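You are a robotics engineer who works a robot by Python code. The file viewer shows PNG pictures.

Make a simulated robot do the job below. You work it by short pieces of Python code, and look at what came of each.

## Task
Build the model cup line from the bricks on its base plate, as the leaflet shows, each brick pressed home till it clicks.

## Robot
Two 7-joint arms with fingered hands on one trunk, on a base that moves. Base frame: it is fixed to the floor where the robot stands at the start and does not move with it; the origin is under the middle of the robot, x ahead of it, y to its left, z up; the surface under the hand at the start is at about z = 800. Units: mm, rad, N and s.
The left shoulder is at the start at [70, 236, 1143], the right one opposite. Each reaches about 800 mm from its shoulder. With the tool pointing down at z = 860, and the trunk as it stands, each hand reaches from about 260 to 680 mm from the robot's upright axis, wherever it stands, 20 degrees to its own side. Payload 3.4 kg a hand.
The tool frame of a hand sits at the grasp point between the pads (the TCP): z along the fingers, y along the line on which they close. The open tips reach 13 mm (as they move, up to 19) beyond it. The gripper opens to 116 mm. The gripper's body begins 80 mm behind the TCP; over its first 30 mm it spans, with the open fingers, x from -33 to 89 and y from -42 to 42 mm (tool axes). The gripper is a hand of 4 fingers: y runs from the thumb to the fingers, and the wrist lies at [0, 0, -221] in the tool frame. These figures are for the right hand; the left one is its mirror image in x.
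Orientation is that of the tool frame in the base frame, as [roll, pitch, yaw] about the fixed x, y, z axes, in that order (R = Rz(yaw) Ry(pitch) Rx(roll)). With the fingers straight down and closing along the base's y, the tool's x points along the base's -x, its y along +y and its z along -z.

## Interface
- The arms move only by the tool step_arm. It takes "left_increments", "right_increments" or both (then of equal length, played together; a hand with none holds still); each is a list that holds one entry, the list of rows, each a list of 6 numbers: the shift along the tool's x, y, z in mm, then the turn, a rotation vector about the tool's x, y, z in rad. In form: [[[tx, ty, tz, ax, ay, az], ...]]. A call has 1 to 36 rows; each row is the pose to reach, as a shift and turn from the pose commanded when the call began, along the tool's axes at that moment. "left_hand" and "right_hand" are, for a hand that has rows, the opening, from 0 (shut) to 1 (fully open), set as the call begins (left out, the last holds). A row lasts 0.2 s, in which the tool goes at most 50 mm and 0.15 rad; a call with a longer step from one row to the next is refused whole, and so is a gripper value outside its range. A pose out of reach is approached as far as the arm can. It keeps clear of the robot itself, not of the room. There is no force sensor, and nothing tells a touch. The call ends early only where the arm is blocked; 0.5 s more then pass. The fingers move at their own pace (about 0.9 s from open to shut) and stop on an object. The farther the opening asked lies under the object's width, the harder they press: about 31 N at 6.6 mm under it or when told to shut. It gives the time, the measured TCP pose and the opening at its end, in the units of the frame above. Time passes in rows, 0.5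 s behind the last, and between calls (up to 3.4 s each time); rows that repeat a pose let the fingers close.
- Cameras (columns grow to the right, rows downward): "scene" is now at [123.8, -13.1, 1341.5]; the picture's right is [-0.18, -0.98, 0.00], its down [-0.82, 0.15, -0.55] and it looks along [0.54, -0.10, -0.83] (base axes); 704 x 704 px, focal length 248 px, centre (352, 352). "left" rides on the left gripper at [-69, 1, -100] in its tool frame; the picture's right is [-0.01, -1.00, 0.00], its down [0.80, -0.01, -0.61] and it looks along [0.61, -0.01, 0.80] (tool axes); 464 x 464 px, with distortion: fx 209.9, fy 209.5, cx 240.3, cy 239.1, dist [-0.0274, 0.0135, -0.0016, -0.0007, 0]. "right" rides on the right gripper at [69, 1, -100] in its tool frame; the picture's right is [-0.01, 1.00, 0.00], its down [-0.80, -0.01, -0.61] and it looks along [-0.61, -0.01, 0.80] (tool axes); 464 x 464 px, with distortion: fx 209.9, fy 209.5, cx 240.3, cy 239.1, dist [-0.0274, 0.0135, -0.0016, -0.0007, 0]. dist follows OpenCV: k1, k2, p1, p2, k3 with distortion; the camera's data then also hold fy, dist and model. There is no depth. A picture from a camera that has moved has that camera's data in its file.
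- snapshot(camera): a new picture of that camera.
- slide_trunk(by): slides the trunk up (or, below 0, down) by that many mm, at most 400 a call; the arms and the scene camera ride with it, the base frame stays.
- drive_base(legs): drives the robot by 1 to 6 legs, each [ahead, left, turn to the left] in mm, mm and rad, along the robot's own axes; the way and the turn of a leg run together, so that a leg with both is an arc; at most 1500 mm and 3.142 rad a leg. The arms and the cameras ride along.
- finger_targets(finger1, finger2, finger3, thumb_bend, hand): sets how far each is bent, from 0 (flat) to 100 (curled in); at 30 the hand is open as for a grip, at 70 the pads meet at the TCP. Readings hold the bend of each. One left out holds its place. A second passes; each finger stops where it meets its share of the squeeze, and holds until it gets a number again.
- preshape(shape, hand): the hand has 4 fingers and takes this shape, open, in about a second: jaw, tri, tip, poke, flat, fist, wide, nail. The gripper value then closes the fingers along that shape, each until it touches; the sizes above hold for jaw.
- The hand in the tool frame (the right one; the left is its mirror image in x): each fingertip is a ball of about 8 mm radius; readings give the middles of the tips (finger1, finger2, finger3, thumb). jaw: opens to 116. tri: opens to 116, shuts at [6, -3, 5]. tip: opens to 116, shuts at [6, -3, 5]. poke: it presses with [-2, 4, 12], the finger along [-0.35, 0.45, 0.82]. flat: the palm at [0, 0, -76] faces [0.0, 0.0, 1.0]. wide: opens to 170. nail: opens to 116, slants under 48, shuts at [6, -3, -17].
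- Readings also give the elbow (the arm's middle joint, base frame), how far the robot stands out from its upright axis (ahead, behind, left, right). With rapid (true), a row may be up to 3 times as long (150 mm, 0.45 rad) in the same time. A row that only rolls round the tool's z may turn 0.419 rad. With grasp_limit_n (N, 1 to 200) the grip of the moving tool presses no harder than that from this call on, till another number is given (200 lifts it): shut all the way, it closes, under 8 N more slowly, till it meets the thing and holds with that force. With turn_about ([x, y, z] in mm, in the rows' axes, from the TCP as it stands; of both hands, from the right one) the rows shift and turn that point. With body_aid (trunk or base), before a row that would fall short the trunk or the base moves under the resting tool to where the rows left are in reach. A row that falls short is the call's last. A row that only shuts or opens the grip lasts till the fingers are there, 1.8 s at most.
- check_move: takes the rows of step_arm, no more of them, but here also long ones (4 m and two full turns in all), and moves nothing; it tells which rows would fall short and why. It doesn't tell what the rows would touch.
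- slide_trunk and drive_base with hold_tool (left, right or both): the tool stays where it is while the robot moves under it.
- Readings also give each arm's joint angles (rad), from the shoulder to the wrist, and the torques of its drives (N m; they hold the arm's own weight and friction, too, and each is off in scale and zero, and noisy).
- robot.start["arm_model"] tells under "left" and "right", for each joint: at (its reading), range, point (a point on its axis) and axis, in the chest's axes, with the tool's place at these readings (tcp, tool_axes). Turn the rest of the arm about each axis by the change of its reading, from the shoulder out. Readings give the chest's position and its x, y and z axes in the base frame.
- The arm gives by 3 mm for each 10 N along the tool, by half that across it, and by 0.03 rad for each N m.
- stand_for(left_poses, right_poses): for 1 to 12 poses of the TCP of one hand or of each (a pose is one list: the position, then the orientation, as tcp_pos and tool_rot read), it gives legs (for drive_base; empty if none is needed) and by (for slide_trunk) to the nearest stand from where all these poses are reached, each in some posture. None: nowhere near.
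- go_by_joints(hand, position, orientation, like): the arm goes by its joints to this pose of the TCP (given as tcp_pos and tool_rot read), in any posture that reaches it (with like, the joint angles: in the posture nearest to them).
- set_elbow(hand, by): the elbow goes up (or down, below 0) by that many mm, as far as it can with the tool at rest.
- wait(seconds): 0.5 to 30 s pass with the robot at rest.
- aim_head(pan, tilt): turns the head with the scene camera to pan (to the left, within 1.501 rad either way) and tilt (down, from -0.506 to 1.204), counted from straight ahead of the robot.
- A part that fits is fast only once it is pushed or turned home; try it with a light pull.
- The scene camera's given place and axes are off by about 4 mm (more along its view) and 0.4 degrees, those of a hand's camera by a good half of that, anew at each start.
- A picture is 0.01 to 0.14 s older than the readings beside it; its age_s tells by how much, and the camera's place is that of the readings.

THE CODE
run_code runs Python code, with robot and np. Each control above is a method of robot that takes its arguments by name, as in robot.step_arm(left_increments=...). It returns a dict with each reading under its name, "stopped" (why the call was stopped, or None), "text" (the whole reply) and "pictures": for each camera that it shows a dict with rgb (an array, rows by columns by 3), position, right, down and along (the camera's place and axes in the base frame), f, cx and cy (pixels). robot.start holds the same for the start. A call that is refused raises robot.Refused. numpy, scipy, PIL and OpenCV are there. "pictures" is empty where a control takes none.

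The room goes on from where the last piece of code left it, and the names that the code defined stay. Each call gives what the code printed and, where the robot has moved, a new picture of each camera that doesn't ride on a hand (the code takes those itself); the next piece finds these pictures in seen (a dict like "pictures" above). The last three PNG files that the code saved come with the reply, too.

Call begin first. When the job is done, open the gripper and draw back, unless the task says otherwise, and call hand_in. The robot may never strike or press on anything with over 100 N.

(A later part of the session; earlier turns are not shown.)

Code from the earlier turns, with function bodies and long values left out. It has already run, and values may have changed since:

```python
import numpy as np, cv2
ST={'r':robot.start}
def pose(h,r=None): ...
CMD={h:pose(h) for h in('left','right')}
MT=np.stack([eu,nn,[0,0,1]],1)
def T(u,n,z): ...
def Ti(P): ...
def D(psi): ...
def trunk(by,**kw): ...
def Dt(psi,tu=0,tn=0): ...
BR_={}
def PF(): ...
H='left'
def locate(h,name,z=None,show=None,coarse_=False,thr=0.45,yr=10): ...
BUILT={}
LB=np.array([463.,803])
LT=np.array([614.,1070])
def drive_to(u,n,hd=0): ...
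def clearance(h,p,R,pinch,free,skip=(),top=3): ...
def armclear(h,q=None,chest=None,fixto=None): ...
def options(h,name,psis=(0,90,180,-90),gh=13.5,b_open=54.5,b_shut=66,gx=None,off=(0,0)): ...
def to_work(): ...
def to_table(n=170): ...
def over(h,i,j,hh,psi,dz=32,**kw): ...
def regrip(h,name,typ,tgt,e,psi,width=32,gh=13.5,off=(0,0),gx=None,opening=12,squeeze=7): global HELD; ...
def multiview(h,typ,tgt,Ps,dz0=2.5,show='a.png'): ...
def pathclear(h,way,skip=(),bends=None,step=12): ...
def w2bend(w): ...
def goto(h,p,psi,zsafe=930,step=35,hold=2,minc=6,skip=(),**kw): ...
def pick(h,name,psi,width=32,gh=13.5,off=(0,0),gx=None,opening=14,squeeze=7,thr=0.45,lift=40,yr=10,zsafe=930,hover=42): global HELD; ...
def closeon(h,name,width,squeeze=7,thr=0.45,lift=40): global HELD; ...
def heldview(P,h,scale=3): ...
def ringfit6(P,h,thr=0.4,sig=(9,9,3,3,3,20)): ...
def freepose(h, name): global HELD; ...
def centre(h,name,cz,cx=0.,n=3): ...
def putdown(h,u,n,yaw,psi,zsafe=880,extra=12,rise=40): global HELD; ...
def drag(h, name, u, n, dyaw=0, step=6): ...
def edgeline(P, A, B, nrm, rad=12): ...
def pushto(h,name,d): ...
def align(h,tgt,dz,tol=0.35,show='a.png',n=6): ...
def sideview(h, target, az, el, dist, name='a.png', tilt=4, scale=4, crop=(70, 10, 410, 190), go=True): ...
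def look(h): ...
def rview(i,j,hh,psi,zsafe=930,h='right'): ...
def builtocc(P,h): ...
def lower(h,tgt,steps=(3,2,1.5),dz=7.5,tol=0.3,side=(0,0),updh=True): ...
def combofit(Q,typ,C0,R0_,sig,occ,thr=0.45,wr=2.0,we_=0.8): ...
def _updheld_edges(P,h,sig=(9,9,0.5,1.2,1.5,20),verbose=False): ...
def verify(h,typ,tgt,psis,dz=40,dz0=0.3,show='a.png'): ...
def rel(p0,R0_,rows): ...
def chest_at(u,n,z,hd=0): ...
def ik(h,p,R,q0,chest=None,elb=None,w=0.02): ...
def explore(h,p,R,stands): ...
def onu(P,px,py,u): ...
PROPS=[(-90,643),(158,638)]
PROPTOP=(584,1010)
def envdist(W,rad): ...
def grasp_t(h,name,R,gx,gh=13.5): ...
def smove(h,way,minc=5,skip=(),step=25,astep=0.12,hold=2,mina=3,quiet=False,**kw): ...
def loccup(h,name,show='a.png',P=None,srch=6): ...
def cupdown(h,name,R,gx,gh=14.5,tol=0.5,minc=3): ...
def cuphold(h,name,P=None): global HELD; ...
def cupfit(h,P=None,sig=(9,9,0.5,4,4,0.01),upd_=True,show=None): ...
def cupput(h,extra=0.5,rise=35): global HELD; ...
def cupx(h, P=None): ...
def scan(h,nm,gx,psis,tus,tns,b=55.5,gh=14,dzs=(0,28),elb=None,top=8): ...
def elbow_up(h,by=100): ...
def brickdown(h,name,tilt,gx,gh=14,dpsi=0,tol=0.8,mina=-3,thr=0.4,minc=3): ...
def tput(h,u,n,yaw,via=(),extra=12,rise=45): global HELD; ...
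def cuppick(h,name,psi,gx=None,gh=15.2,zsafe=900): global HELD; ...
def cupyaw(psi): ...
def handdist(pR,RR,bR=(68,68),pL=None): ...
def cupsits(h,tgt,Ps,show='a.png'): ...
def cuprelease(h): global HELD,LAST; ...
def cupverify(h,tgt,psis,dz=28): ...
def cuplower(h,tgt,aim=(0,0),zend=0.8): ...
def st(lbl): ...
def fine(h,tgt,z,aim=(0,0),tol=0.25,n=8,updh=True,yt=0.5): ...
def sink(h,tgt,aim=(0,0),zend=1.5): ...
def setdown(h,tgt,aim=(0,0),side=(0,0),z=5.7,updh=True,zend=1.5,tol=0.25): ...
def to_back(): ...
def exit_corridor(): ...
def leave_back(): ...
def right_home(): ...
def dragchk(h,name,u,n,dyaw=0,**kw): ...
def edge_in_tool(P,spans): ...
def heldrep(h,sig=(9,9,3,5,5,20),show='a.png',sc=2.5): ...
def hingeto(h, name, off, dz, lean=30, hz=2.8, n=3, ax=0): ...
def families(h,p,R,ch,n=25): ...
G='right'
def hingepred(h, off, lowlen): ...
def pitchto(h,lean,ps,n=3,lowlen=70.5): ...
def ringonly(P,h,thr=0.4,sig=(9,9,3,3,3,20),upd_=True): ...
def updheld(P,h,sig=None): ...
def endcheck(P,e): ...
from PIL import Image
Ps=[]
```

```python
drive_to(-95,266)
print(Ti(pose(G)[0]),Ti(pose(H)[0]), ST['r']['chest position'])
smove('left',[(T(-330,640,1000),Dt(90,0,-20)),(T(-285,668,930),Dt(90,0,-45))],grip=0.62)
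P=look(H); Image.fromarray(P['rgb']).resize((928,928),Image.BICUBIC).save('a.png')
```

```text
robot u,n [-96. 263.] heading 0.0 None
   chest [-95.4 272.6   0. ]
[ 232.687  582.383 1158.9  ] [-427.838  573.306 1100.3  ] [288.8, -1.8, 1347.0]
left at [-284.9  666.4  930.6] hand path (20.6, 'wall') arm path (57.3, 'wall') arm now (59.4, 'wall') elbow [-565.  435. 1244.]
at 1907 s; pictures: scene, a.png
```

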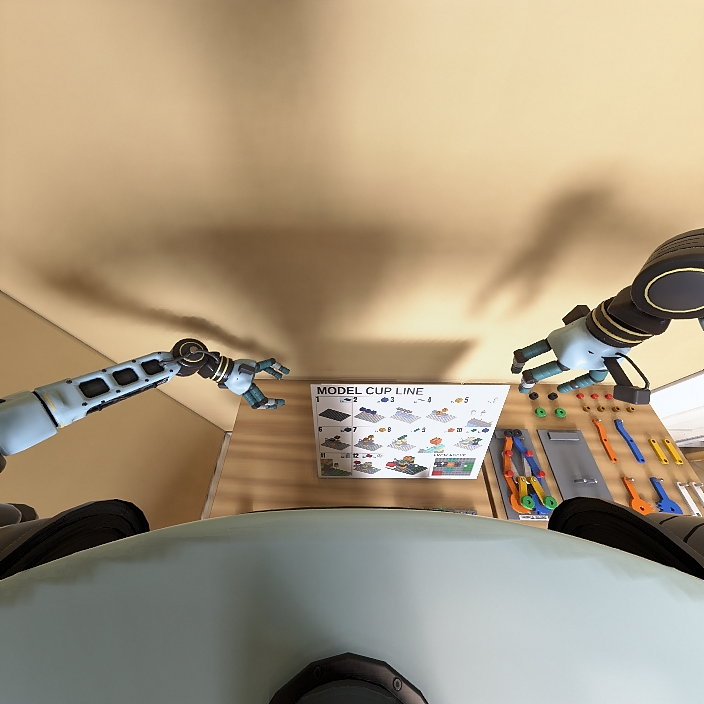

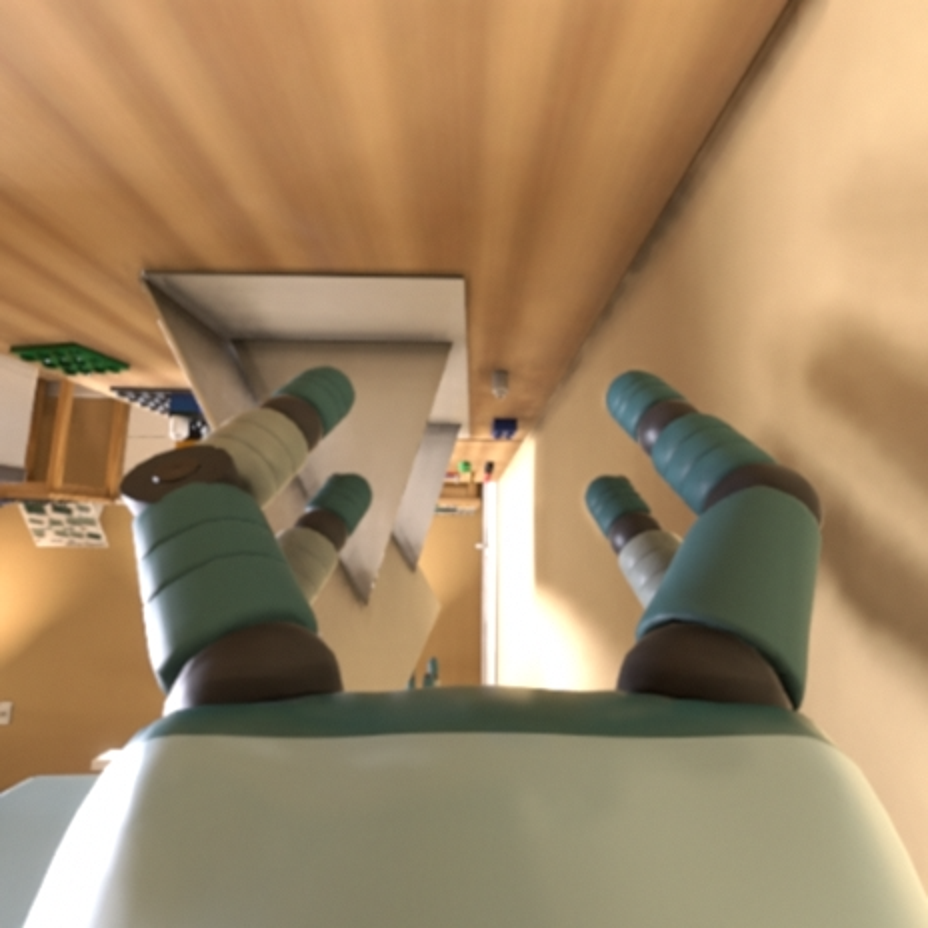

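```python
print(PROPS,PROPTOP,LB,LT)
scan('right','b4',-19,(-25,-20,-15,-10),(-2,0,2,4),(4,0,-4,-8),elb=T(200,620,1450))
print()
scan('right','b4',19,(80,85,90),(0,2,4,6),(4,0,-4),elb=T(200,620,1450),b=56.5)
print()
scan('right','b4',-19,(80,85,90),(0,2,4,6),(4,0,-4),elb=T(200,620,1450),b=56.5)
```

```text
[(-90, 643), (158, 638)] (584, 1010) [463. 803.] [ 614. 1070.]
(13.9, -15, 0, -8, np.float64(0.7), [(13.9, 'arm leaflet'), (14.5, 'wall'), (14.5, 'wall')], [250.0, 585.0, 1321.0])
(12.9, -20, 0, -8, np.float64(0.4), [(12.9, 'prop'), (14.3, 'arm leaflet'), (15.0, 'wall')], [249.0, 585.0, 1321.0])
(12.7, -20, 0, -4, np.float64(3.2), [(12.7, 'prop'), (14.2, 'arm leaflet'), (14.8, 'wall')], [261.0, 580.0, 1322.0])
(11.4, -25, 0, -8, np.float64(0.1), [(11.4, 'prop'), (12.7, 'wall'), (14.9, 'arm leaflet')], [247.0, 586.0, 1320.0])
(11.2, -25, 0, -4, np.float64(3.0), [(11.2, 'prop'), (12.6, 'wall'), (14.7, 'arm leaflet')], [259.0, 580.0, 1322.0])
(11.0, -25, 0, 0, np.float64(6.0), [(11.0, 'prop'), (12.5, 'wall'), (14.3, 'arm leaflet')], [271.0, 575.0, 1323.0])
(10.0, -25, -2, 4, np.float64(4.6), [(10.0, 'arm wall'), (10.4, 'arm wall'), (10.6, 'wall')], [278.0, 571.0, 1323.0])
(10.0, -25, 0, 4, np.float64(4.2), [(10.0, 'prop'), (11.8, 'prop'), (13.5, 'arm leaflet')], [281.0, 569.0, 1323.0])

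(-11.6, 90, 6, -4, np.float64(0.5), [(-11.6, 'wall'), (-11.6, 'wall'), (9.4, 'arm leaflet')], [254.0, 583.0, 1321.0])
(-11.7, 90, 6, 0, np.float64(3.1), [(-11.7, 'wall'), (-11.7, 'wall'), (9.1, 'arm leaflet')], [266.0, 577.0, 1323.0])
(-11.8, 90, 6, 4, np.float64(3.1), [(-11.8, 'wall'), (-11.8, 'wall'), (8.5, 'arm leaflet')], [277.0, 571.0, 1323.0])
(-13.5, 90, 4, -4, np.float64(1.4), [(-13.5, 'wall'), (-13.5, 'wall'), (14.7, 'arm wall')], [250.0, 584.0, 1321.0])
(-13.6, 90, 4, 0, np.float64(4.1), [(-13.6, 'wall'), (-13.6, 'wall'), (14.8, 'arm wall')], [262.0, 579.0, 1323.0])
(-13.7, 90, 4, 4, np.float64(4.1), [(-13.7, 'wall'), (-13.7, 'wall'), (15.1, 'arm wall')], [274.0, 573.0, 1323.0])
(-14.0, 85, 6, 4, np.float64(3.3), [(-14.0, 'wall'), (-14.0, 'wall'), (9.9, 'arm leaflet')], [277.0, 572.0, 1323.0])
(-14.1, 85, 6, 0, np.float64(3.1), [(-14.1, 'wall'), (-14.1, 'wall'), (10.5, 'arm leaflet')], [265.0, 578.0, 1323.0])

(-11.0, 80, 6, -4, np.float64(2.8), [(-11.0, 'wall'), (-11.0, 'wall'), (5.4, 'arm leaflet')], [283.0, 568.0, 1323.0])
(-11.1, 80, 6, 0, np.float64(2.5), [(-11.1, 'wall'), (-11.1, 'wall'), (4.4, 'arm leaflet')], [293.0, 562.0, 1323.0])
(-11.2, 80, 6, 4, np.float64(0.2), [(-11.2, 'wall'), (-11.2, 'wall'), (3.0, 'arm leaflet')], [301.0, 555.0, 1321.0])
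(-11.5, 85, 6, -4, np.float64(2.9), [(-11.5, 'wall'), (-11.5, 'wall'), (6.8, 'arm leaflet')], [282.0, 568.0, 1323.0])
(-11.6, 85, 6, 0, np.float64(2.8), [(-11.6, 'wall'), (-11.6, 'wall'), (5.8, 'arm leaflet')], [292.0, 562.0, 1323.0])
(-11.7, 85, 6, 4, np.float64(0.3), [(-11.7, 'wall'), (-11.7, 'wall'), (4.4, 'arm leaflet')], [301.0, 556.0, 1321.0])
(-12.3, 90, 6, -4, np.float64(3.1), [(-12.3, 'wall'), (-12.3, 'wall'), (8.2, 'arm leaflet')], [282.0, 569.0, 1323.0])
(-12.5, 90, 6, 0, np.float64(3.1), [(-12.5, 'wall'), (-12.5, 'wall'), (7.2, 'arm leaflet')], [291.0, 562.0, 1323.0])
at 1907 s; pictures: none, as the robot has not moved
```

```python
smove('right',[(T(330,630,1140),D(45)),(T(310,670,1050),D(90)),(T(290,676,950),D(90))],grip=12/116); elbow_up(G)
for w in [(200,677,945),(110,677,945),(30,680,930)]:
    smove('right',[(T(*w),D(90))],step=16); elbow_up(G)
P=look(H); Image.fromarray(P['rgb']).resize((928,928),Image.BICUBIC).save('a.png')
```

```text
right at [289.6 674.2 951.3] hand path (12.0, 'wall') arm path (26.7, 'wall') arm now (29.2, 'wall') elbow [ 398.  426. 1317.]
  elbow [ 390.  454. 1363.] [(30.1, 'wall'), (86.0, 'leaflet')] None
right at [200.4 674.2 945.7] hand path (12.3, 'wall') arm path (23.9, 'wall') arm now (27.9, 'wall') elbow [ 372.  483. 1331.]
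  elbow [ 351.  507. 1375.] [(27.6, 'wall'), (74.4, 'leaflet')] None
right at [110.1 674.5 946.3] hand path (13.3, 'wall') arm path (23.7, 'wall') arm now (27.3, 'wall') elbow [ 325.  539. 1336.]
  elbow [ 283.  566. 1395.] [(26.6, 'wall'), (74.4, 'leaflet')] None
right at [ 28.8 678.4 929.9] hand path (13.7, 'wall') arm path (21.8, 'wall') arm now (24.1, 'wall') elbow [ 261.  581. 1328.]
  elbow [ 206.  596. 1390.] [(24.2, 'wall'), (61.5, 'leaflet')] None
at 1922 s; pictures: scene, a.png
```

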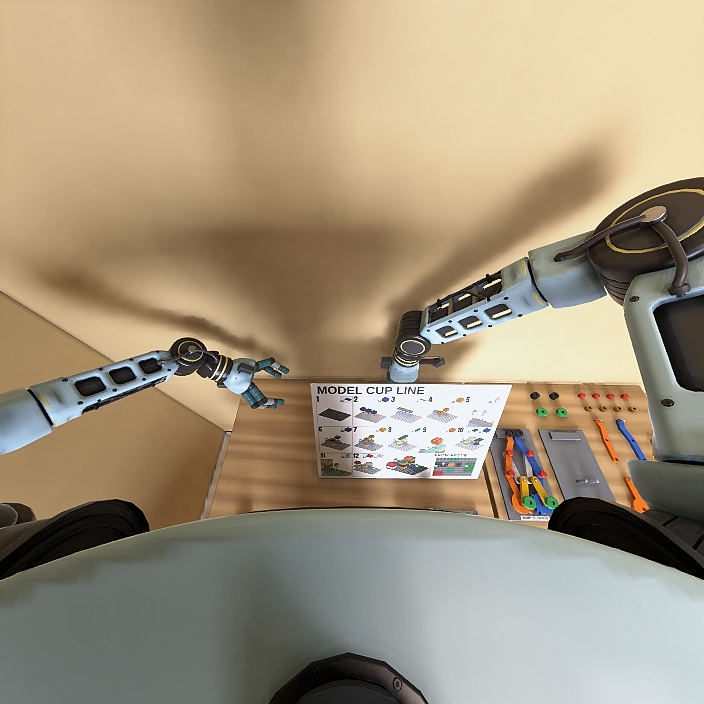

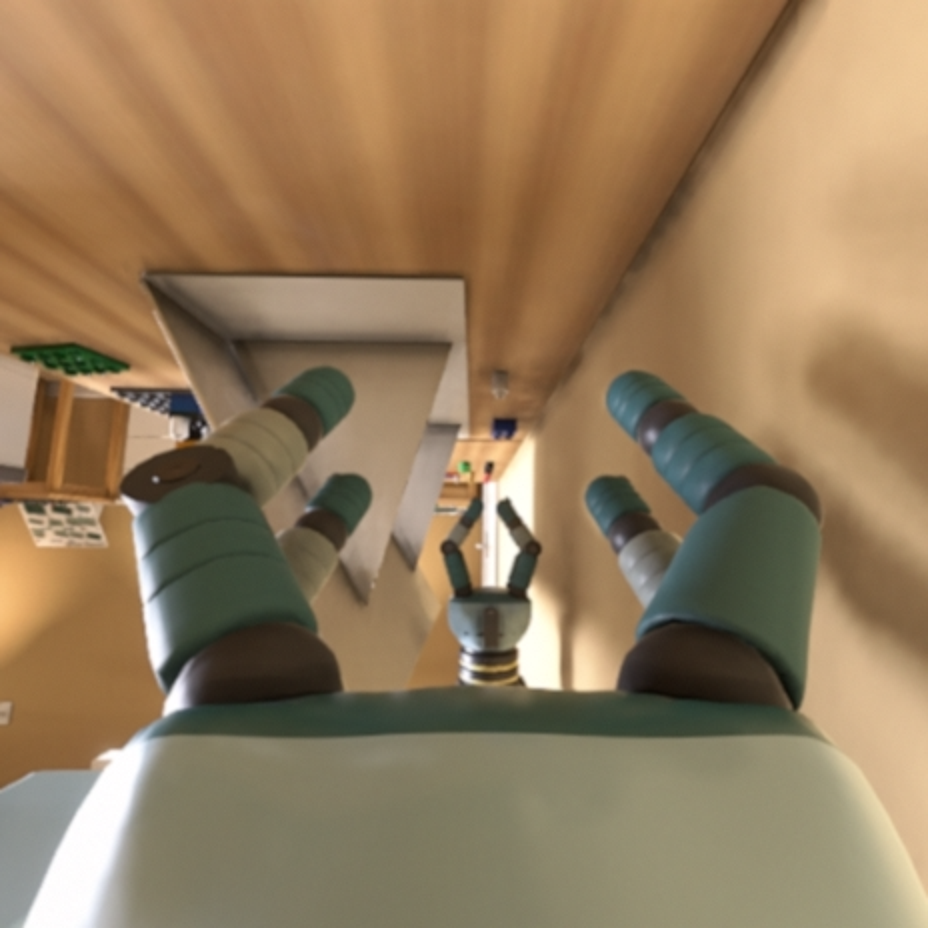

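```python
smove('right',[(T(36,678,865),D(90))],step=14); elbow_up(G)
smove('right',[(T(36,677,853),D(60)),(T(36,681,850),D(30))],step=10,astep=0.09,hold=0); elbow_up(G)
smove('right',[(T(36,685,849),D(0)),(T(45,684,846),D(-17))],step=10,astep=0.09); elbow_up(G)
R=Dt(-17.4,0,-4); p=grasp_t(G,'b4',R,-19,14); print(Ti(p))
Pl=look(H); Pr=look(G); Image.fromarray(np.hstack([Pl['rgb'],Pr['rgb']])).resize((1392,696),Image.BICUBIC).save('a.png')
```

```text
right at [ 36.2 676.3 865.6] hand path (13.9, 'wall') arm path (19.1, 'leaflet') arm now (17.1, 'leaflet') elbow [ 235.  589. 1300.]
  elbow [ 199.  605. 1333.] [(16.8, 'leaflet'), (26.2, 'wall')] None
right at [ 36.2 679.5 850.3] hand path (12.8, 'wall') arm path (15.7, 'leaflet') arm now (18.3, 'leaflet') elbow [ 249.  577. 1262.]
  elbow [ 191.  605. 1326.] [(17.8, 'leaflet'), (22.4, 'wall')] None
right at [ 43.6 682.9 847.1] hand path (13.3, 'wall') arm path (16.8, 'wall') arm now (19.5, 'leaflet') elbow [ 251.  578. 1270.]
  elbow [ 202.  601. 1321.] [(19.7, 'leaflet'), (20.4, 'wall')] None
[144.158 683.212 819.591]
at 1933 s; pictures: scene, a.png
```

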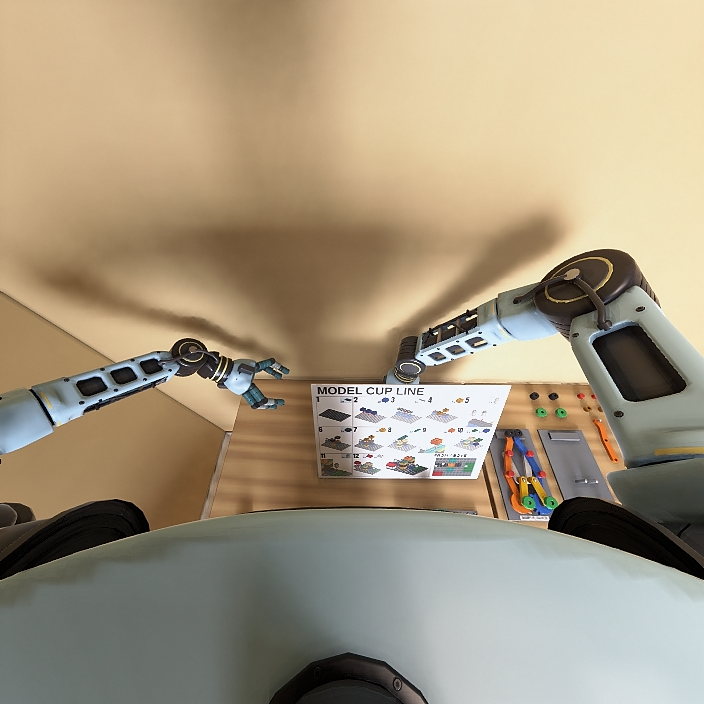

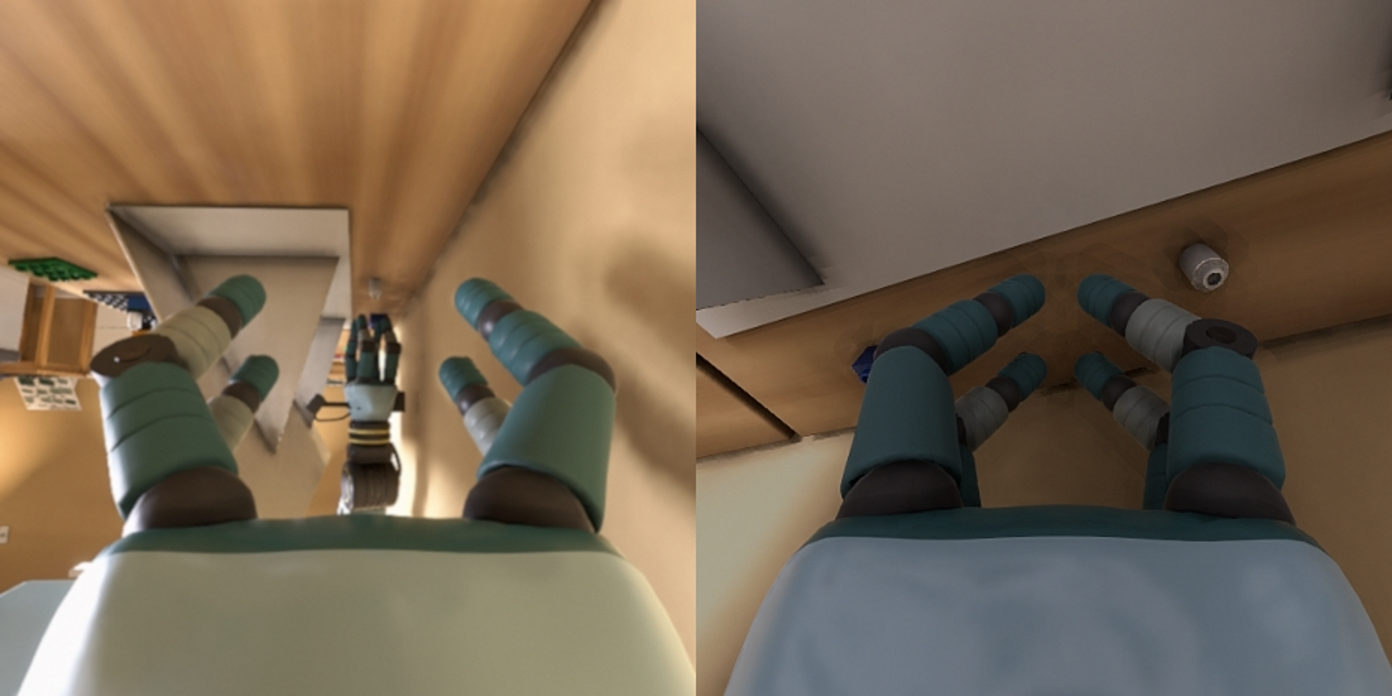

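```python
smove('right',[(T(100,684,848),R)],step=10,grip=44/116); elbow_up(G)
smove('right',[(T(135,684,848),R)],step=8,hold=3); elbow_up(G)
P=locate(G,'b4',show='b.png',coarse_=True,thr=0.35)
Pl=look(H); Image.fromarray(np.hstack([Pl['rgb'],P['rgb']])).resize((1392,696),Image.BICUBIC).save('a.png')
```

```text
right at [ 99.9 682.5 848. ] hand path (12.7, 'b4') arm path (16.9, 'wall') arm now (19.4, 'wall') elbow [ 245.  584. 1311.]
  elbow [ 230.  594. 1324.] [(19.3, 'wall'), (20.3, 'leaflet')] None
right at [134.5 682.6 848.1] hand path (12.7, 'b4') arm path (16.5, 'wall') arm now (18.9, 'wall') elbow [ 269.  572. 1313.]
  elbow [ 266.  577. 1315.] [(18.9, 'wall'), (20.8, 'leaflet')] None
b4 [150.258 700.495 824.7    -5.101] rings 4 rms 0.13
at 1938 s; pictures: scene, b.png, a.png
```

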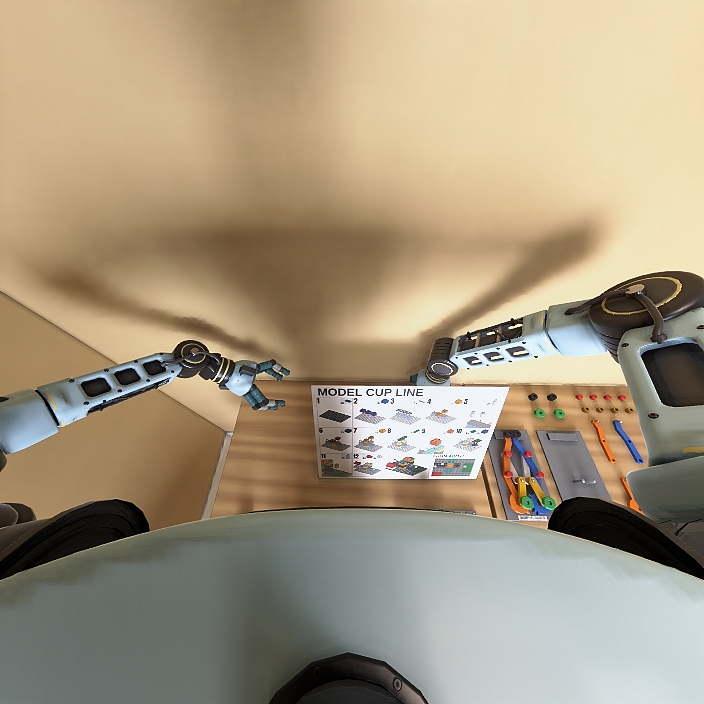

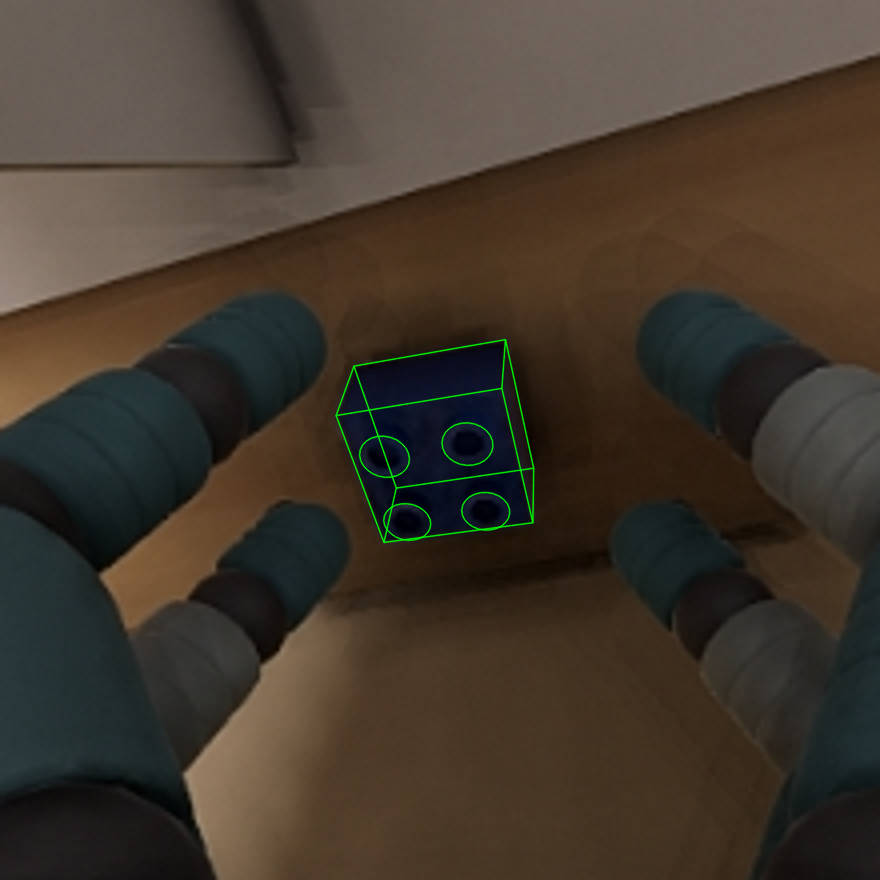

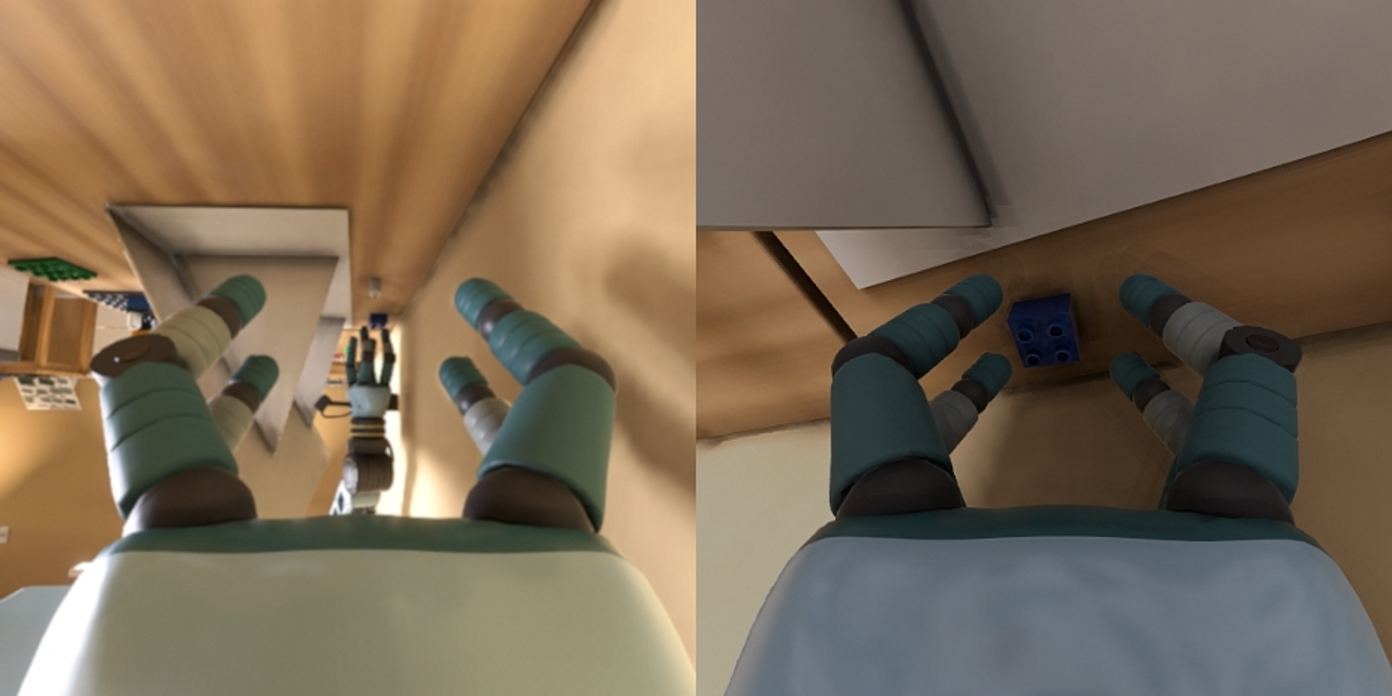

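```python
R=Dt(BR_['b4'][1][3]-12,0,-2); p=grasp_t(G,'b4',R,-19,14.5); print(clearance(G,p,R,55,55,('b4',)))
smove('right',[(p+[0,0,28]+(CMD[G][0]-pose(G)[0]),R)],step=6,hold=3,skip=('b4',))
P=brickdown(G,'b4',(0,-2),-19,gh=14.5,dpsi=-12,thr=0.35)
```

```text
[(8.5, 'prop'), (15.3, 'wall'), (30.2, 'leaflet')]
right at [143.7 683.4 848.8] hand path (8.3, 'prop') arm path (17.1, 'wall') arm now (18.3, 'wall') elbow [ 287.  564. 1314.]
right at [145.3 680.8 835.1] hand path (7.2, 'prop') arm path (16.2, 'leaflet') arm now (11.7, 'leaflet') elbow [ 293.  555. 1288.]
  elbow [ 266.  578. 1318.] [(17.1, 'leaflet'), (20.6, 'wall')] None
b4 [150.38  700.612 824.7    -5.075] rings 4 rms 0.27
right at [144.3 683.5 821.3] hand path (7.4, 'prop') arm path (14.9, 'leaflet') arm now (12.5, 'leaflet') elbow [ 273.  572. 1295.]
b4 [148.918 700.329 824.7    -5.093] rings 4 rms 0.11
right at [144.1 682.1 821.1] hand path (8.9, 'prop') arm path (12.3, 'leaflet') arm now (10.8, 'leaflet') elbow [ 275.  569. 1291.]
b4 [150.585 700.944 824.7    -5.074] rings 4 rms 0.14
right at [143.8 680.5 820.2] hand path (8.1, 'prop') arm path (12.0, 'leaflet') arm now (8.0, 'leaflet') elbow [ 279.  564. 1290.]
b4 [149.472 699.238 824.7    -4.939] rings 4 rms 0.12
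  off [-0.5  0.2 -0.1]
at 1945 s; pictures: scene, a.png
```

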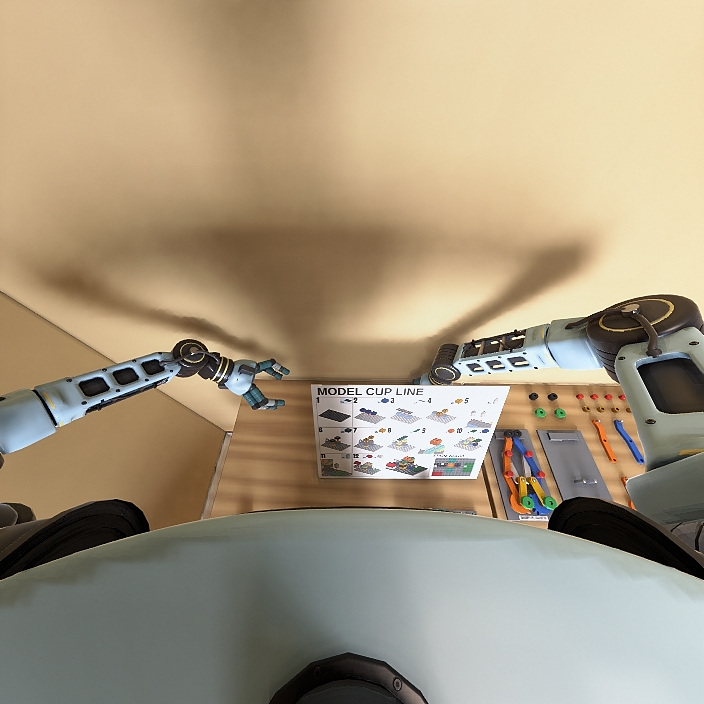

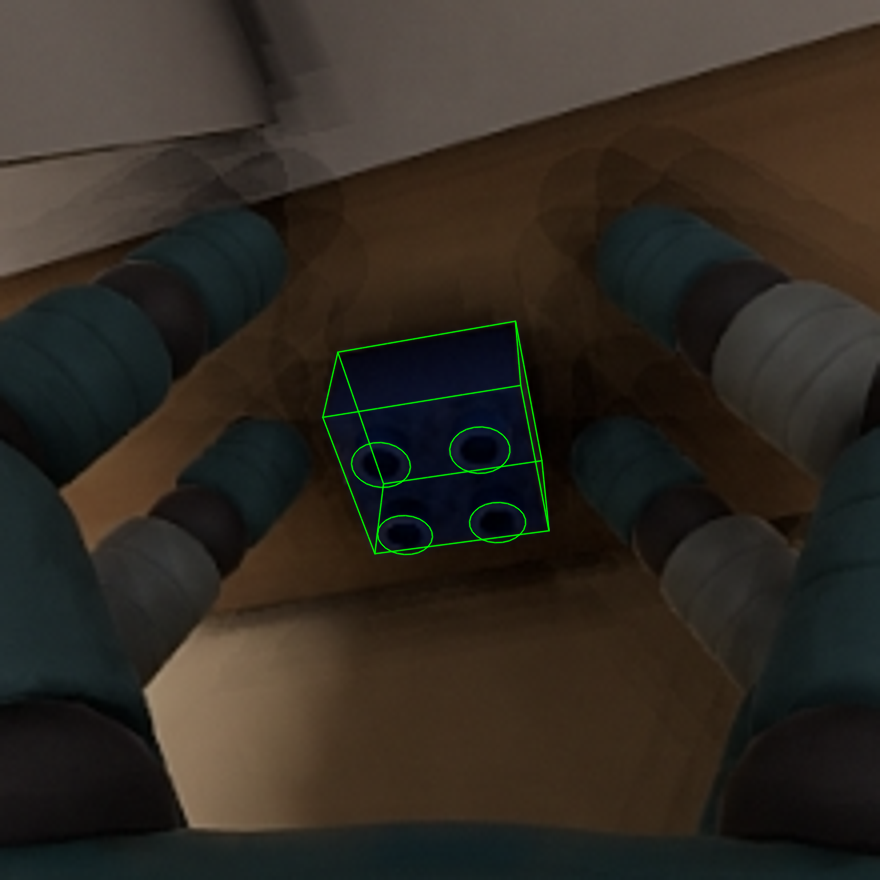

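```python
elbow_up(G)
closeon(G,'b4',32,thr=0.35,lift=26); print(ST['r']['right_fingertips'], armclear(G), Ti(pose(G)[0]))
```

```text
elbow [ 259.  579. 1305.] [(10.9, 'leaflet'), (21.2, 'wall')] None
grip 34 -> 34.6 [[19.6, 24.8, 3.8], [-19.2, 26.1, 4.6], [-19.4, -26.1, 4.8], [18.7, -24.8, 4.5]] z 820.2
grip 25 -> 24.3 [[19.4, 19.7, 5.9], [-19.1, 21.7, 5.4], [-18.9, -22.4, 5.4], [19.3, -19.8, 5.5]] z 820.5
b4 [149.541 699.167 824.7   -10.743] rings 4 rms 0.14
in hand [-19.332   0.491  19.678]
lifted [-19.412   0.436  19.623]
[[19.4, 19.7, 5.9], [-19.1, 21.7, 5.4], [-18.9, -22.4, 5.4], [19.3, -19.8, 5.5]] [(19.7, 'leaflet'), (19.7, 'wall'), ('leftwall', 900)] [143.687 681.738 846.3  ]
at 1951 s; pictures: scene, b.png
```

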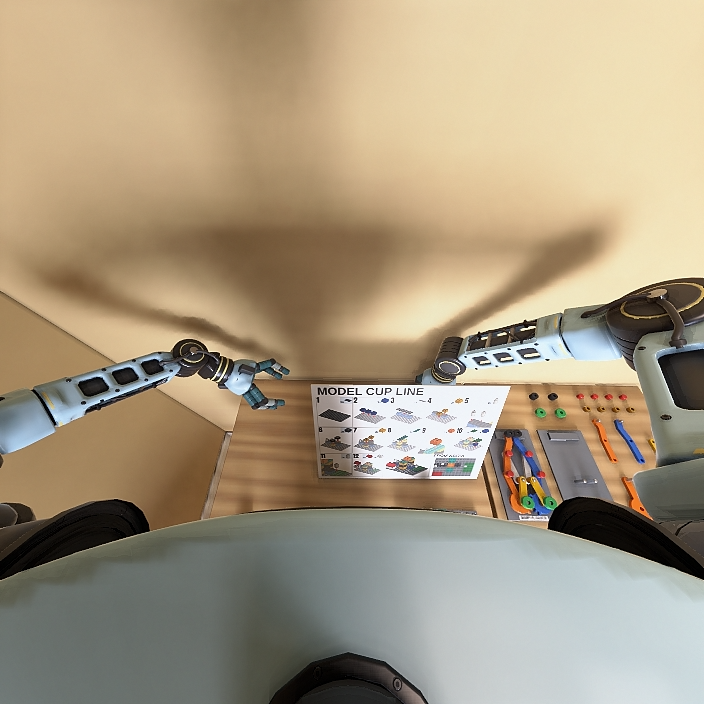

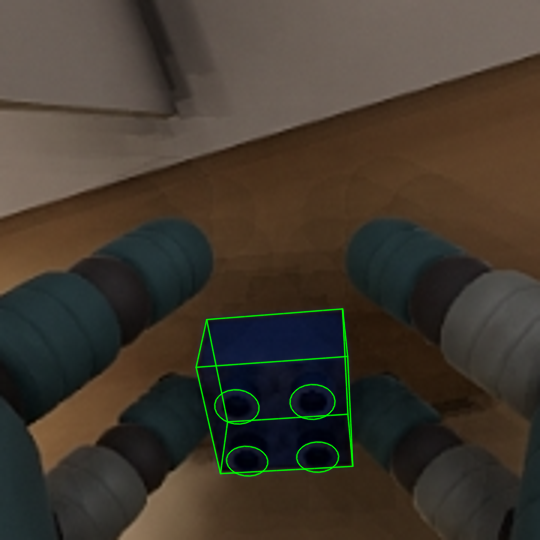

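```python
smove('right',[(T(95,683,849),CMD[G][1])],step=10,hold=0,minc=4)
exit_corridor(); Image.fromarray(heldview(look(G),G,3)).save('b.png')
```

```text
right at [ 94.4 682.  849.7] hand path (13.9, 'prop') arm path (17.6, 'wall') arm now (19.9, 'wall') elbow [ 271.  569. 1287.]
  elbow [ 231.  592. 1327.] [(19.6, 'leaflet'), (20.1, 'wall')] None
right at [ 35.4 684.1 850. ] hand path (14.9, 'wall') arm path (16.9, 'wall') arm now (18.7, 'wall') elbow [ 219.  593. 1293.]
  elbow [ 191.  603. 1318.] [(18.7, 'wall'), (21.7, 'leaflet')] None
right at [ 35.  679.  851.6] hand path (13.3, 'wall') arm path (16.8, 'wall') arm now (17.2, 'leaflet') elbow [ 246.  577. 1272.]
  elbow [ 196.  604. 1323.] [(17.4, 'leaflet'), (22.8, 'wall')] None
right at [ 35.6 675.2 865.4] hand path (8.8, 'wall') arm path (15.7, 'leaflet') arm now (15.8, 'leaflet') elbow [ 249.  581. 1284.]
  elbow [ 206.  604. 1330.] [(16.2, 'leaflet'), (26.7, 'wall')] None
right at [ 35.3 672.4 946.5] hand path (12.3, 'wall') arm path (24.3, 'wall') arm now (29.8, 'wall') elbow [ 268.  578. 1342.]
right at [300.3 668.6 961.7] hand path (12.5, 'wall') arm path (25.5, 'wall') arm now (34.5, 'wall') elbow [ 400.  421. 1336.]
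right at [ 310.6  537.6 1100.2] hand path (16.2, 'wall') arm path (42.8, 'wall') arm now (168.4, 'wall') elbow [ 398.  244. 1323.]
[-19.68    0.259  19.781]
at 1974 s; pictures: scene, b.png
```

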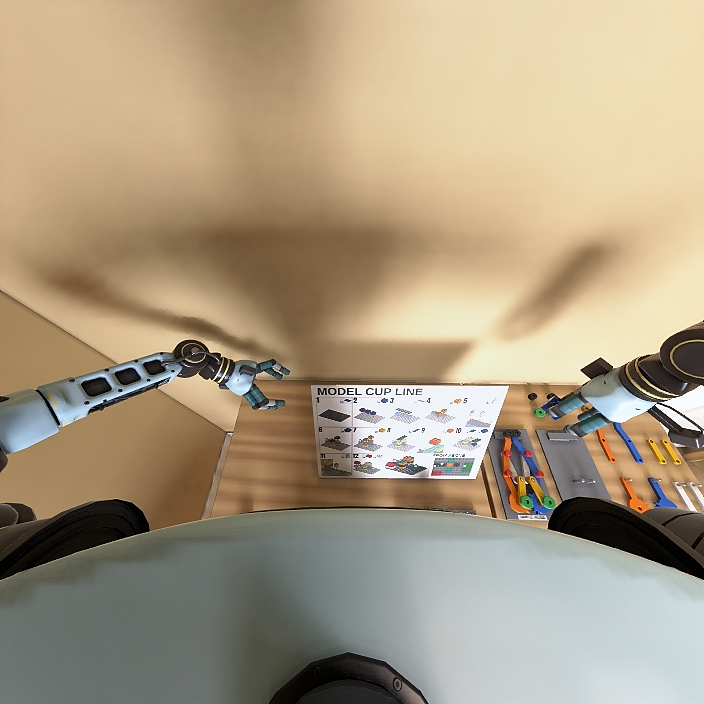

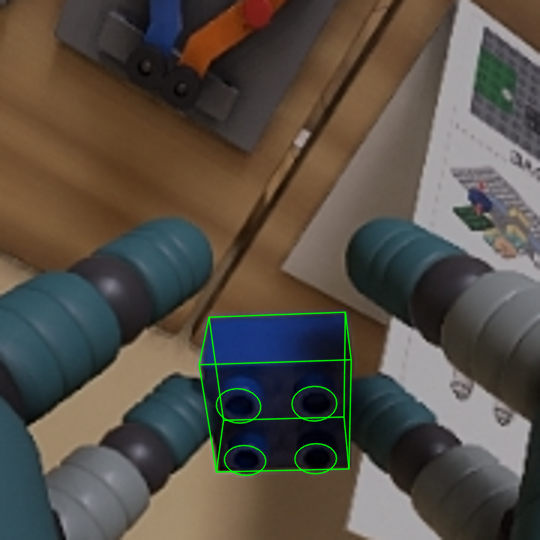

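```python
def right_home():
    smove('right',[(T(-100,340,965),D(90)),(T(150,370,985),D(60)),(T(260,380,1030),D(30))],step=40,hold=0,quiet=True)
    smove('right',[(T(230,360,1060),D(0))],step=40,hold=0,quiet=True)
leave_back()
P=tput('right',-215,385,90,via=[T(150,340,985),T(-100,360,965)])
print(BR_['b4'])
```

```text
robot u,n [-101.   39.] heading 0.1 None
   chest [-100.9   43.2   -0.1]
chest [73.7, 80.0, 1249.8] None
tool z [ 0.003  0.01  -1.   ] psi 87 [(33.8, 'red'), (42.6, 'leaflet'), (87.8, 'green')]
right hand would fall short: row 1 (row 1: joint 4 at its end (1 is at the shoulder); short by 60.0 mm and 0.367 rad; another posture of the arm reaches the last pose; with body_aid the robot looks for a place from which the rows are in reach)
right fingertips at the last pose, as now bent (base frame): [[403.0, 44.0, 835.0], [416.0, 80.0, 835.0], [455.0, 64.0, 836.0], [441.0, 28.0, 836.0]]
Traceback (most recent call last):
  File "code225", line 5, in <module>
    P=tput('right',-215,385,90,via=[T(150,340,985),T(-100,360,965)])
  File "code137", line 5, in tput
    smove(h,[(v,R) for v in via]+[(p+[0,0,70],R),(p+[0,0,20],R)],step=30,hold=3); bias=CMD[h][0]-pose(h)[0]
    ~~~~~^^^^^^^^^^^^^^^^^^^^^^^^^^^^^^^^^^^^^^^^^^^^^^^^^^^^^^^^^^^^^^^^^^^^^^^
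  File "code118", line 3, in smove
    if not t.startswith('every'): print(t); raise Exception('not in reach')
                                            ^^^^^^^^^^^^^^^^^^^^^^^^^^^^^^^
Exception: not in reach
at 1981 s; pictures: scene
```

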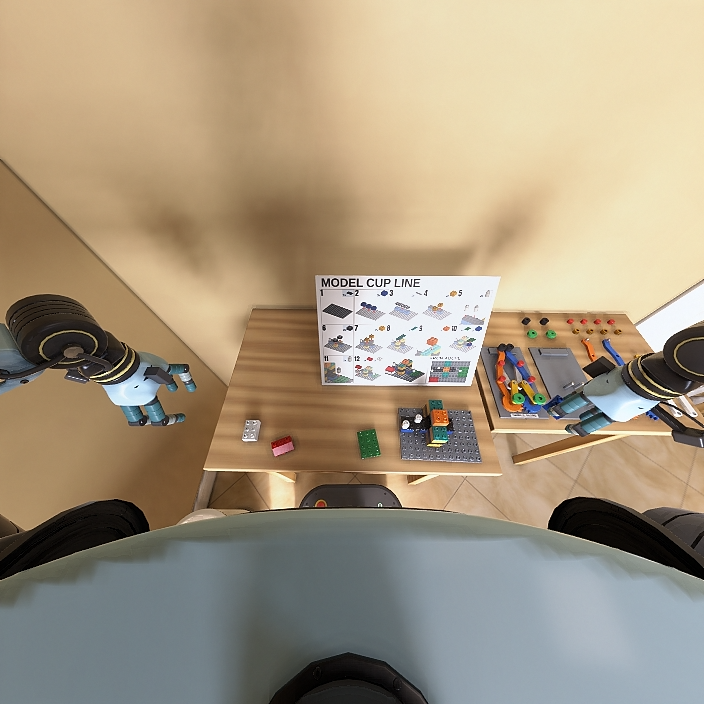

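```python
def right_home():
    smove('right',[(T(-100,380,945),D(90)),(T(150,400,960),D(60)),(T(260,390,1020),D(30))],step=40,hold=0,quiet=True)
    smove('right',[(T(230,360,1060),D(0))],step=40,hold=0,quiet=True)
P=tput('right',-215,385,90,via=[T(150,400,960),T(-100,390,945)])
print(BR_['b4'])
```

```text
tool z [ 0.003  0.011 -1.   ] psi 87 [(33.8, 'red'), (42.6, 'leaflet'), (87.8, 'green')]
right at [-196.3  384.3  839.7] hand path (45.8, 'red') arm path (152.7, 'leaflet') arm now (152.7, 'leaflet') elbow [  88.  372. 1177.]
grip 44 -> 42.9 [[19.4, 30.2, 4.6], [-19.2, 28.3, 3.8], [-18.7, -28.8, 3.7], [18.7, -30.3, 4.6]] z 819.9
b4 [-213.493  386.065  824.7     89.788] rings 4 rms 0.09
('22', array([-213.493,  386.065,  824.7  ,   89.788]))
at 1992 s; pictures: scene, a.png
```

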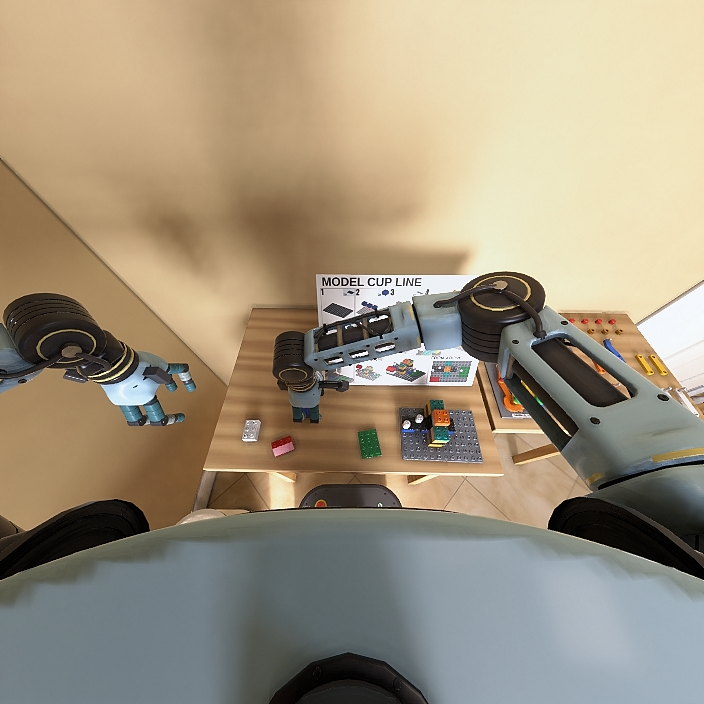

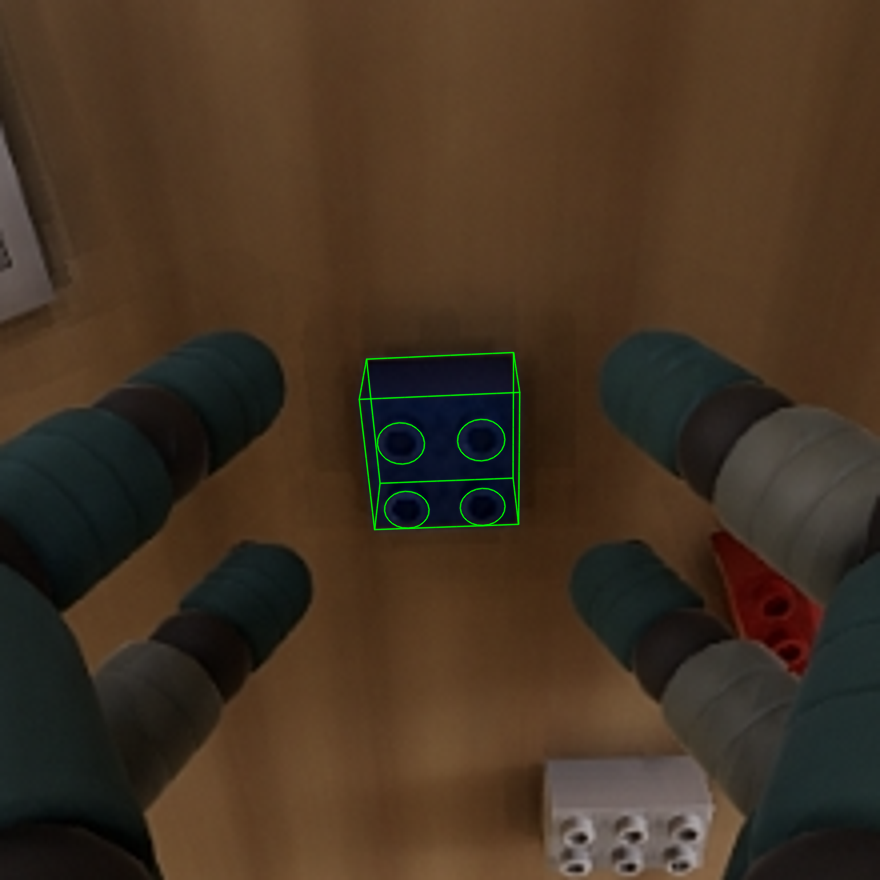

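```python
x=BR_['b4'][1]; x[3]-=90
right_home(); to_back()
print(Ti(pose(G)[0]),Ti(pose(H)[0]))
smove('left',[(T(-330,640,1000),Dt(90,0,-20)),(T(-285,668,930),Dt(90,0,-45))],grip=0.62)
smove('right',[(T(330,630,1140),D(45)),(T(310,670,1050),D(90)),(T(290,676,950),D(90))],grip=12/116); elbow_up(G)
for w in [(200,677,945),(110,677,945),(30,680,930)]:
    smove('right',[(T(*w),D(90))],step=16); elbow_up(G)
scan('right','c3',19,(80,90,100),(0,2,4),(4,0,-4),elb=T(200,620,1450),b=60,gh=15.2,top=4)
scan('right','c3',-19,(-10,0,10,20),(-2,0,2),(4,0,-4),elb=T(200,620,1450),b=60,gh=15.2,top=6)
scan('right','c3',19,(-10,0,10,20),(-2,0,2),(4,0,-4),elb=T(200,620,1450),b=60,gh=15.2,top=4)
```

```text
chest [72.9, 79.1, 1345.6] None
robot u,n [-96.  45.] heading 0.0 None
   chest [-96.7  45.1  -0.1]
robot u,n [-99. 259.] heading 0.0 None
   chest [-94.8 264.5   0. ]
[ 235.277  582.564 1156.5  ] [-431.477  564.467 1089.   ]
left at [-284.5  669.8  928.3] hand path (20.6, 'wall') arm path (57.3, 'wall') arm now (55.7, 'wall') elbow [-567.  436. 1242.]
right at [289.4 677.2 951. ] hand path (12.0, 'wall') arm path (26.7, 'wall') arm now (26.3, 'wall') elbow [ 397.  431. 1322.]
  elbow [ 387.  453. 1359.] [(26.3, 'wall'), (86.7, 'leaflet')] None
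right at [200.5 678.4 946.2] hand path (12.3, 'wall') arm path (24.0, 'wall') arm now (24.2, 'wall') elbow [ 370.  483. 1331.]
  elbow [ 351.  508. 1373.] [(23.6, 'wall'), (76.6, 'leaflet')] None
right at [109.5 679.5 947.4] hand path (13.3, 'wall') arm path (23.7, 'wall') arm now (22.7, 'wall') elbow [ 325.  534. 1330.]
  elbow [ 289.  563. 1387.] [(23.3, 'wall'), (77.2, 'leaflet')] None
right at [ 29.6 681.9 930.3] hand path (13.7, 'wall') arm path (21.8, 'wall') arm now (21.6, 'wall') elbow [ 261.  577. 1325.]
  elbow [ 204.  595. 1389.] [(20.8, 'wall'), (63.9, 'leaflet')] None
(7.7, 90, 4, 4, np.float64(5.6), [(7.7, 'wall'), (7.7, 'wall'), (7.8, 'arm leaflet')], [136.0, 608.0, 1321.0])
(7.3, 90, 4, 0, np.float64(5.6), [(7.3, 'arm leaflet'), (7.8, 'wall'), (7.8, 'wall')], [122.0, 608.0, 1319.0])
(7.0, 100, 2, -4, np.float64(3.9), [(7.0, 'wall'), (7.0, 'wall'), (9.9, 'arm leaflet')], [109.0, 606.0, 1314.0])
(6.9, 100, 2, 0, np.float64(6.2), [(6.9, 'wall'), (6.9, 'wall'), (10.9, 'arm leaflet')], [122.0, 608.0, 1318.0])
(12.5, 20, -2, 0, np.float64(6.9), [(12.5, 'arm leaflet'), (14.7, 'arm leaflet'), (15.7, 'leaflet')], [144.0, 608.0, 1321.0])
(12.3, 20, -2, -4, np.float64(6.0), [(12.3, 'arm leaflet'), (14.5, 'arm leaflet'), (15.1, 'leaflet')], [130.0, 608.0, 1319.0])
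(12.2, 20, -2, 4, np.float64(5.5), [(12.2, 'arm leaflet'), (14.8, 'arm leaflet'), (16.6, 'leaflet')], [158.0, 608.0, 1321.0])
(11.8, -10, -2, 4, np.float64(5.8), [(11.8, 'arm leaflet'), (13.6, 'leaflet'), (13.9, 'arm leaflet')], [150.0, 608.0, 1321.0])
(11.8, -10, -2, 0, np.float64(7.1), [(11.8, 'arm leaflet'), (13.6, 'leaflet'), (13.8, 'arm leaflet')], [136.0, 608.0, 1320.0])
(11.8, 10, -2, 0, np.float64(7.1), [(11.8, 'arm leaflet'), (13.6, 'leaflet'), (13.8, 'arm leaflet')], [141.0, 608.0, 1321.0])
(1.2, 20, 2, -4, np.float64(5.5), [(1.2, 'wall'), (1.2, 'wall'), (7.5, 'arm wall')], [116.0, 607.0, 1312.0])
(1.1, 20, 2, 0, np.float64(6.9), [(1.1, 'wall'), (1.1, 'wall'), (7.3, 'arm wall')], [129.0, 608.0, 1315.0])
(1.0, 20, 2, 4, np.float64(6.0), [(1.0, 'wall'), (1.0, 'wall'), (7.1, 'arm wall')], [143.0, 608.0, 1317.0])
(-0.8, 10, 2, -4, np.float64(5.5), [(-0.8, 'wall'), (-0.8, 'wall'), (6.6, 'arm wall')], [119.0, 607.0, 1313.0])
at 2022 s; pictures: scene
```

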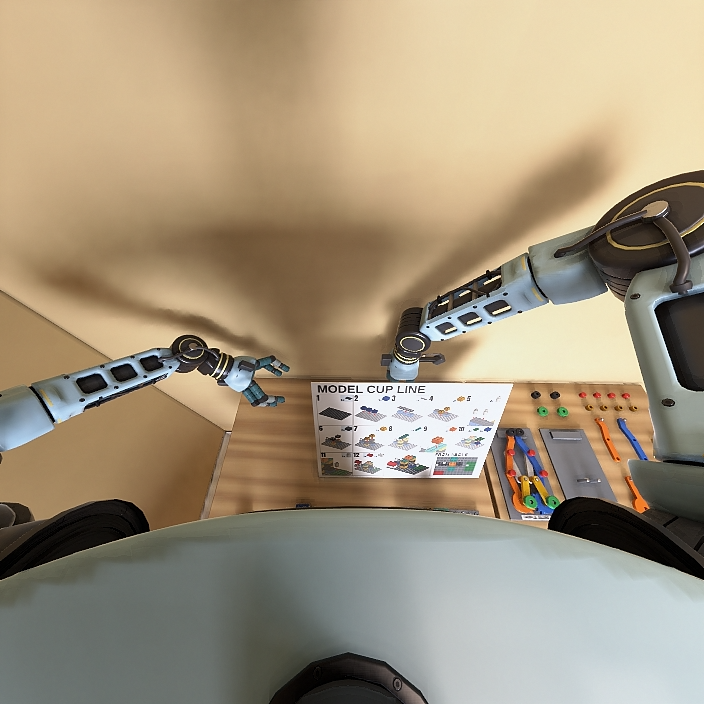

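```python
R=Dt(92,2.5,0); p=grasp_t(G,'c3',R,19,15.2); print(Ti(p))
smove('right',[(T(0,680,890),D(90))],step=14); elbow_up(G)
smove('right',[(p+[0,0,32]-MT@[0,2,0],R)],step=10,grip=27/116,hold=3,minc=4); elbow_up(G)
P=loccup(G,'c3',show='b.png')
Pl=look(H); Image.fromarray(np.hstack([Pl['rgb'],P['rgb']])).resize((1392,696),Image.BICUBIC).save('a.png')
```

```text
[-42.908 685.09  821.166]
right at [ -2.  681.6 890.7] hand path (13.8, 'wall') arm path (22.1, 'wall') arm now (21.7, 'wall') elbow [ 194.  604. 1337.]
  elbow [ 162.  603. 1359.] [(22.0, 'wall'), (33.4, 'leaflet')] None
right at [-44.3 684.5 854.3] hand path (9.0, 'wall') arm path (11.7, 'leaflet') arm now (13.4, 'leaflet') elbow [ 150.  605. 1303.]
  elbow [ 126.  607. 1325.] [(13.3, 'leaflet'), (28.2, 'wall')] None
c3 ring [-24.22 685.79] 0.86 edges [-24.95 685.81 798.33] 0.71 45
at 2028 s; pictures: scene, b.png, a.png
```

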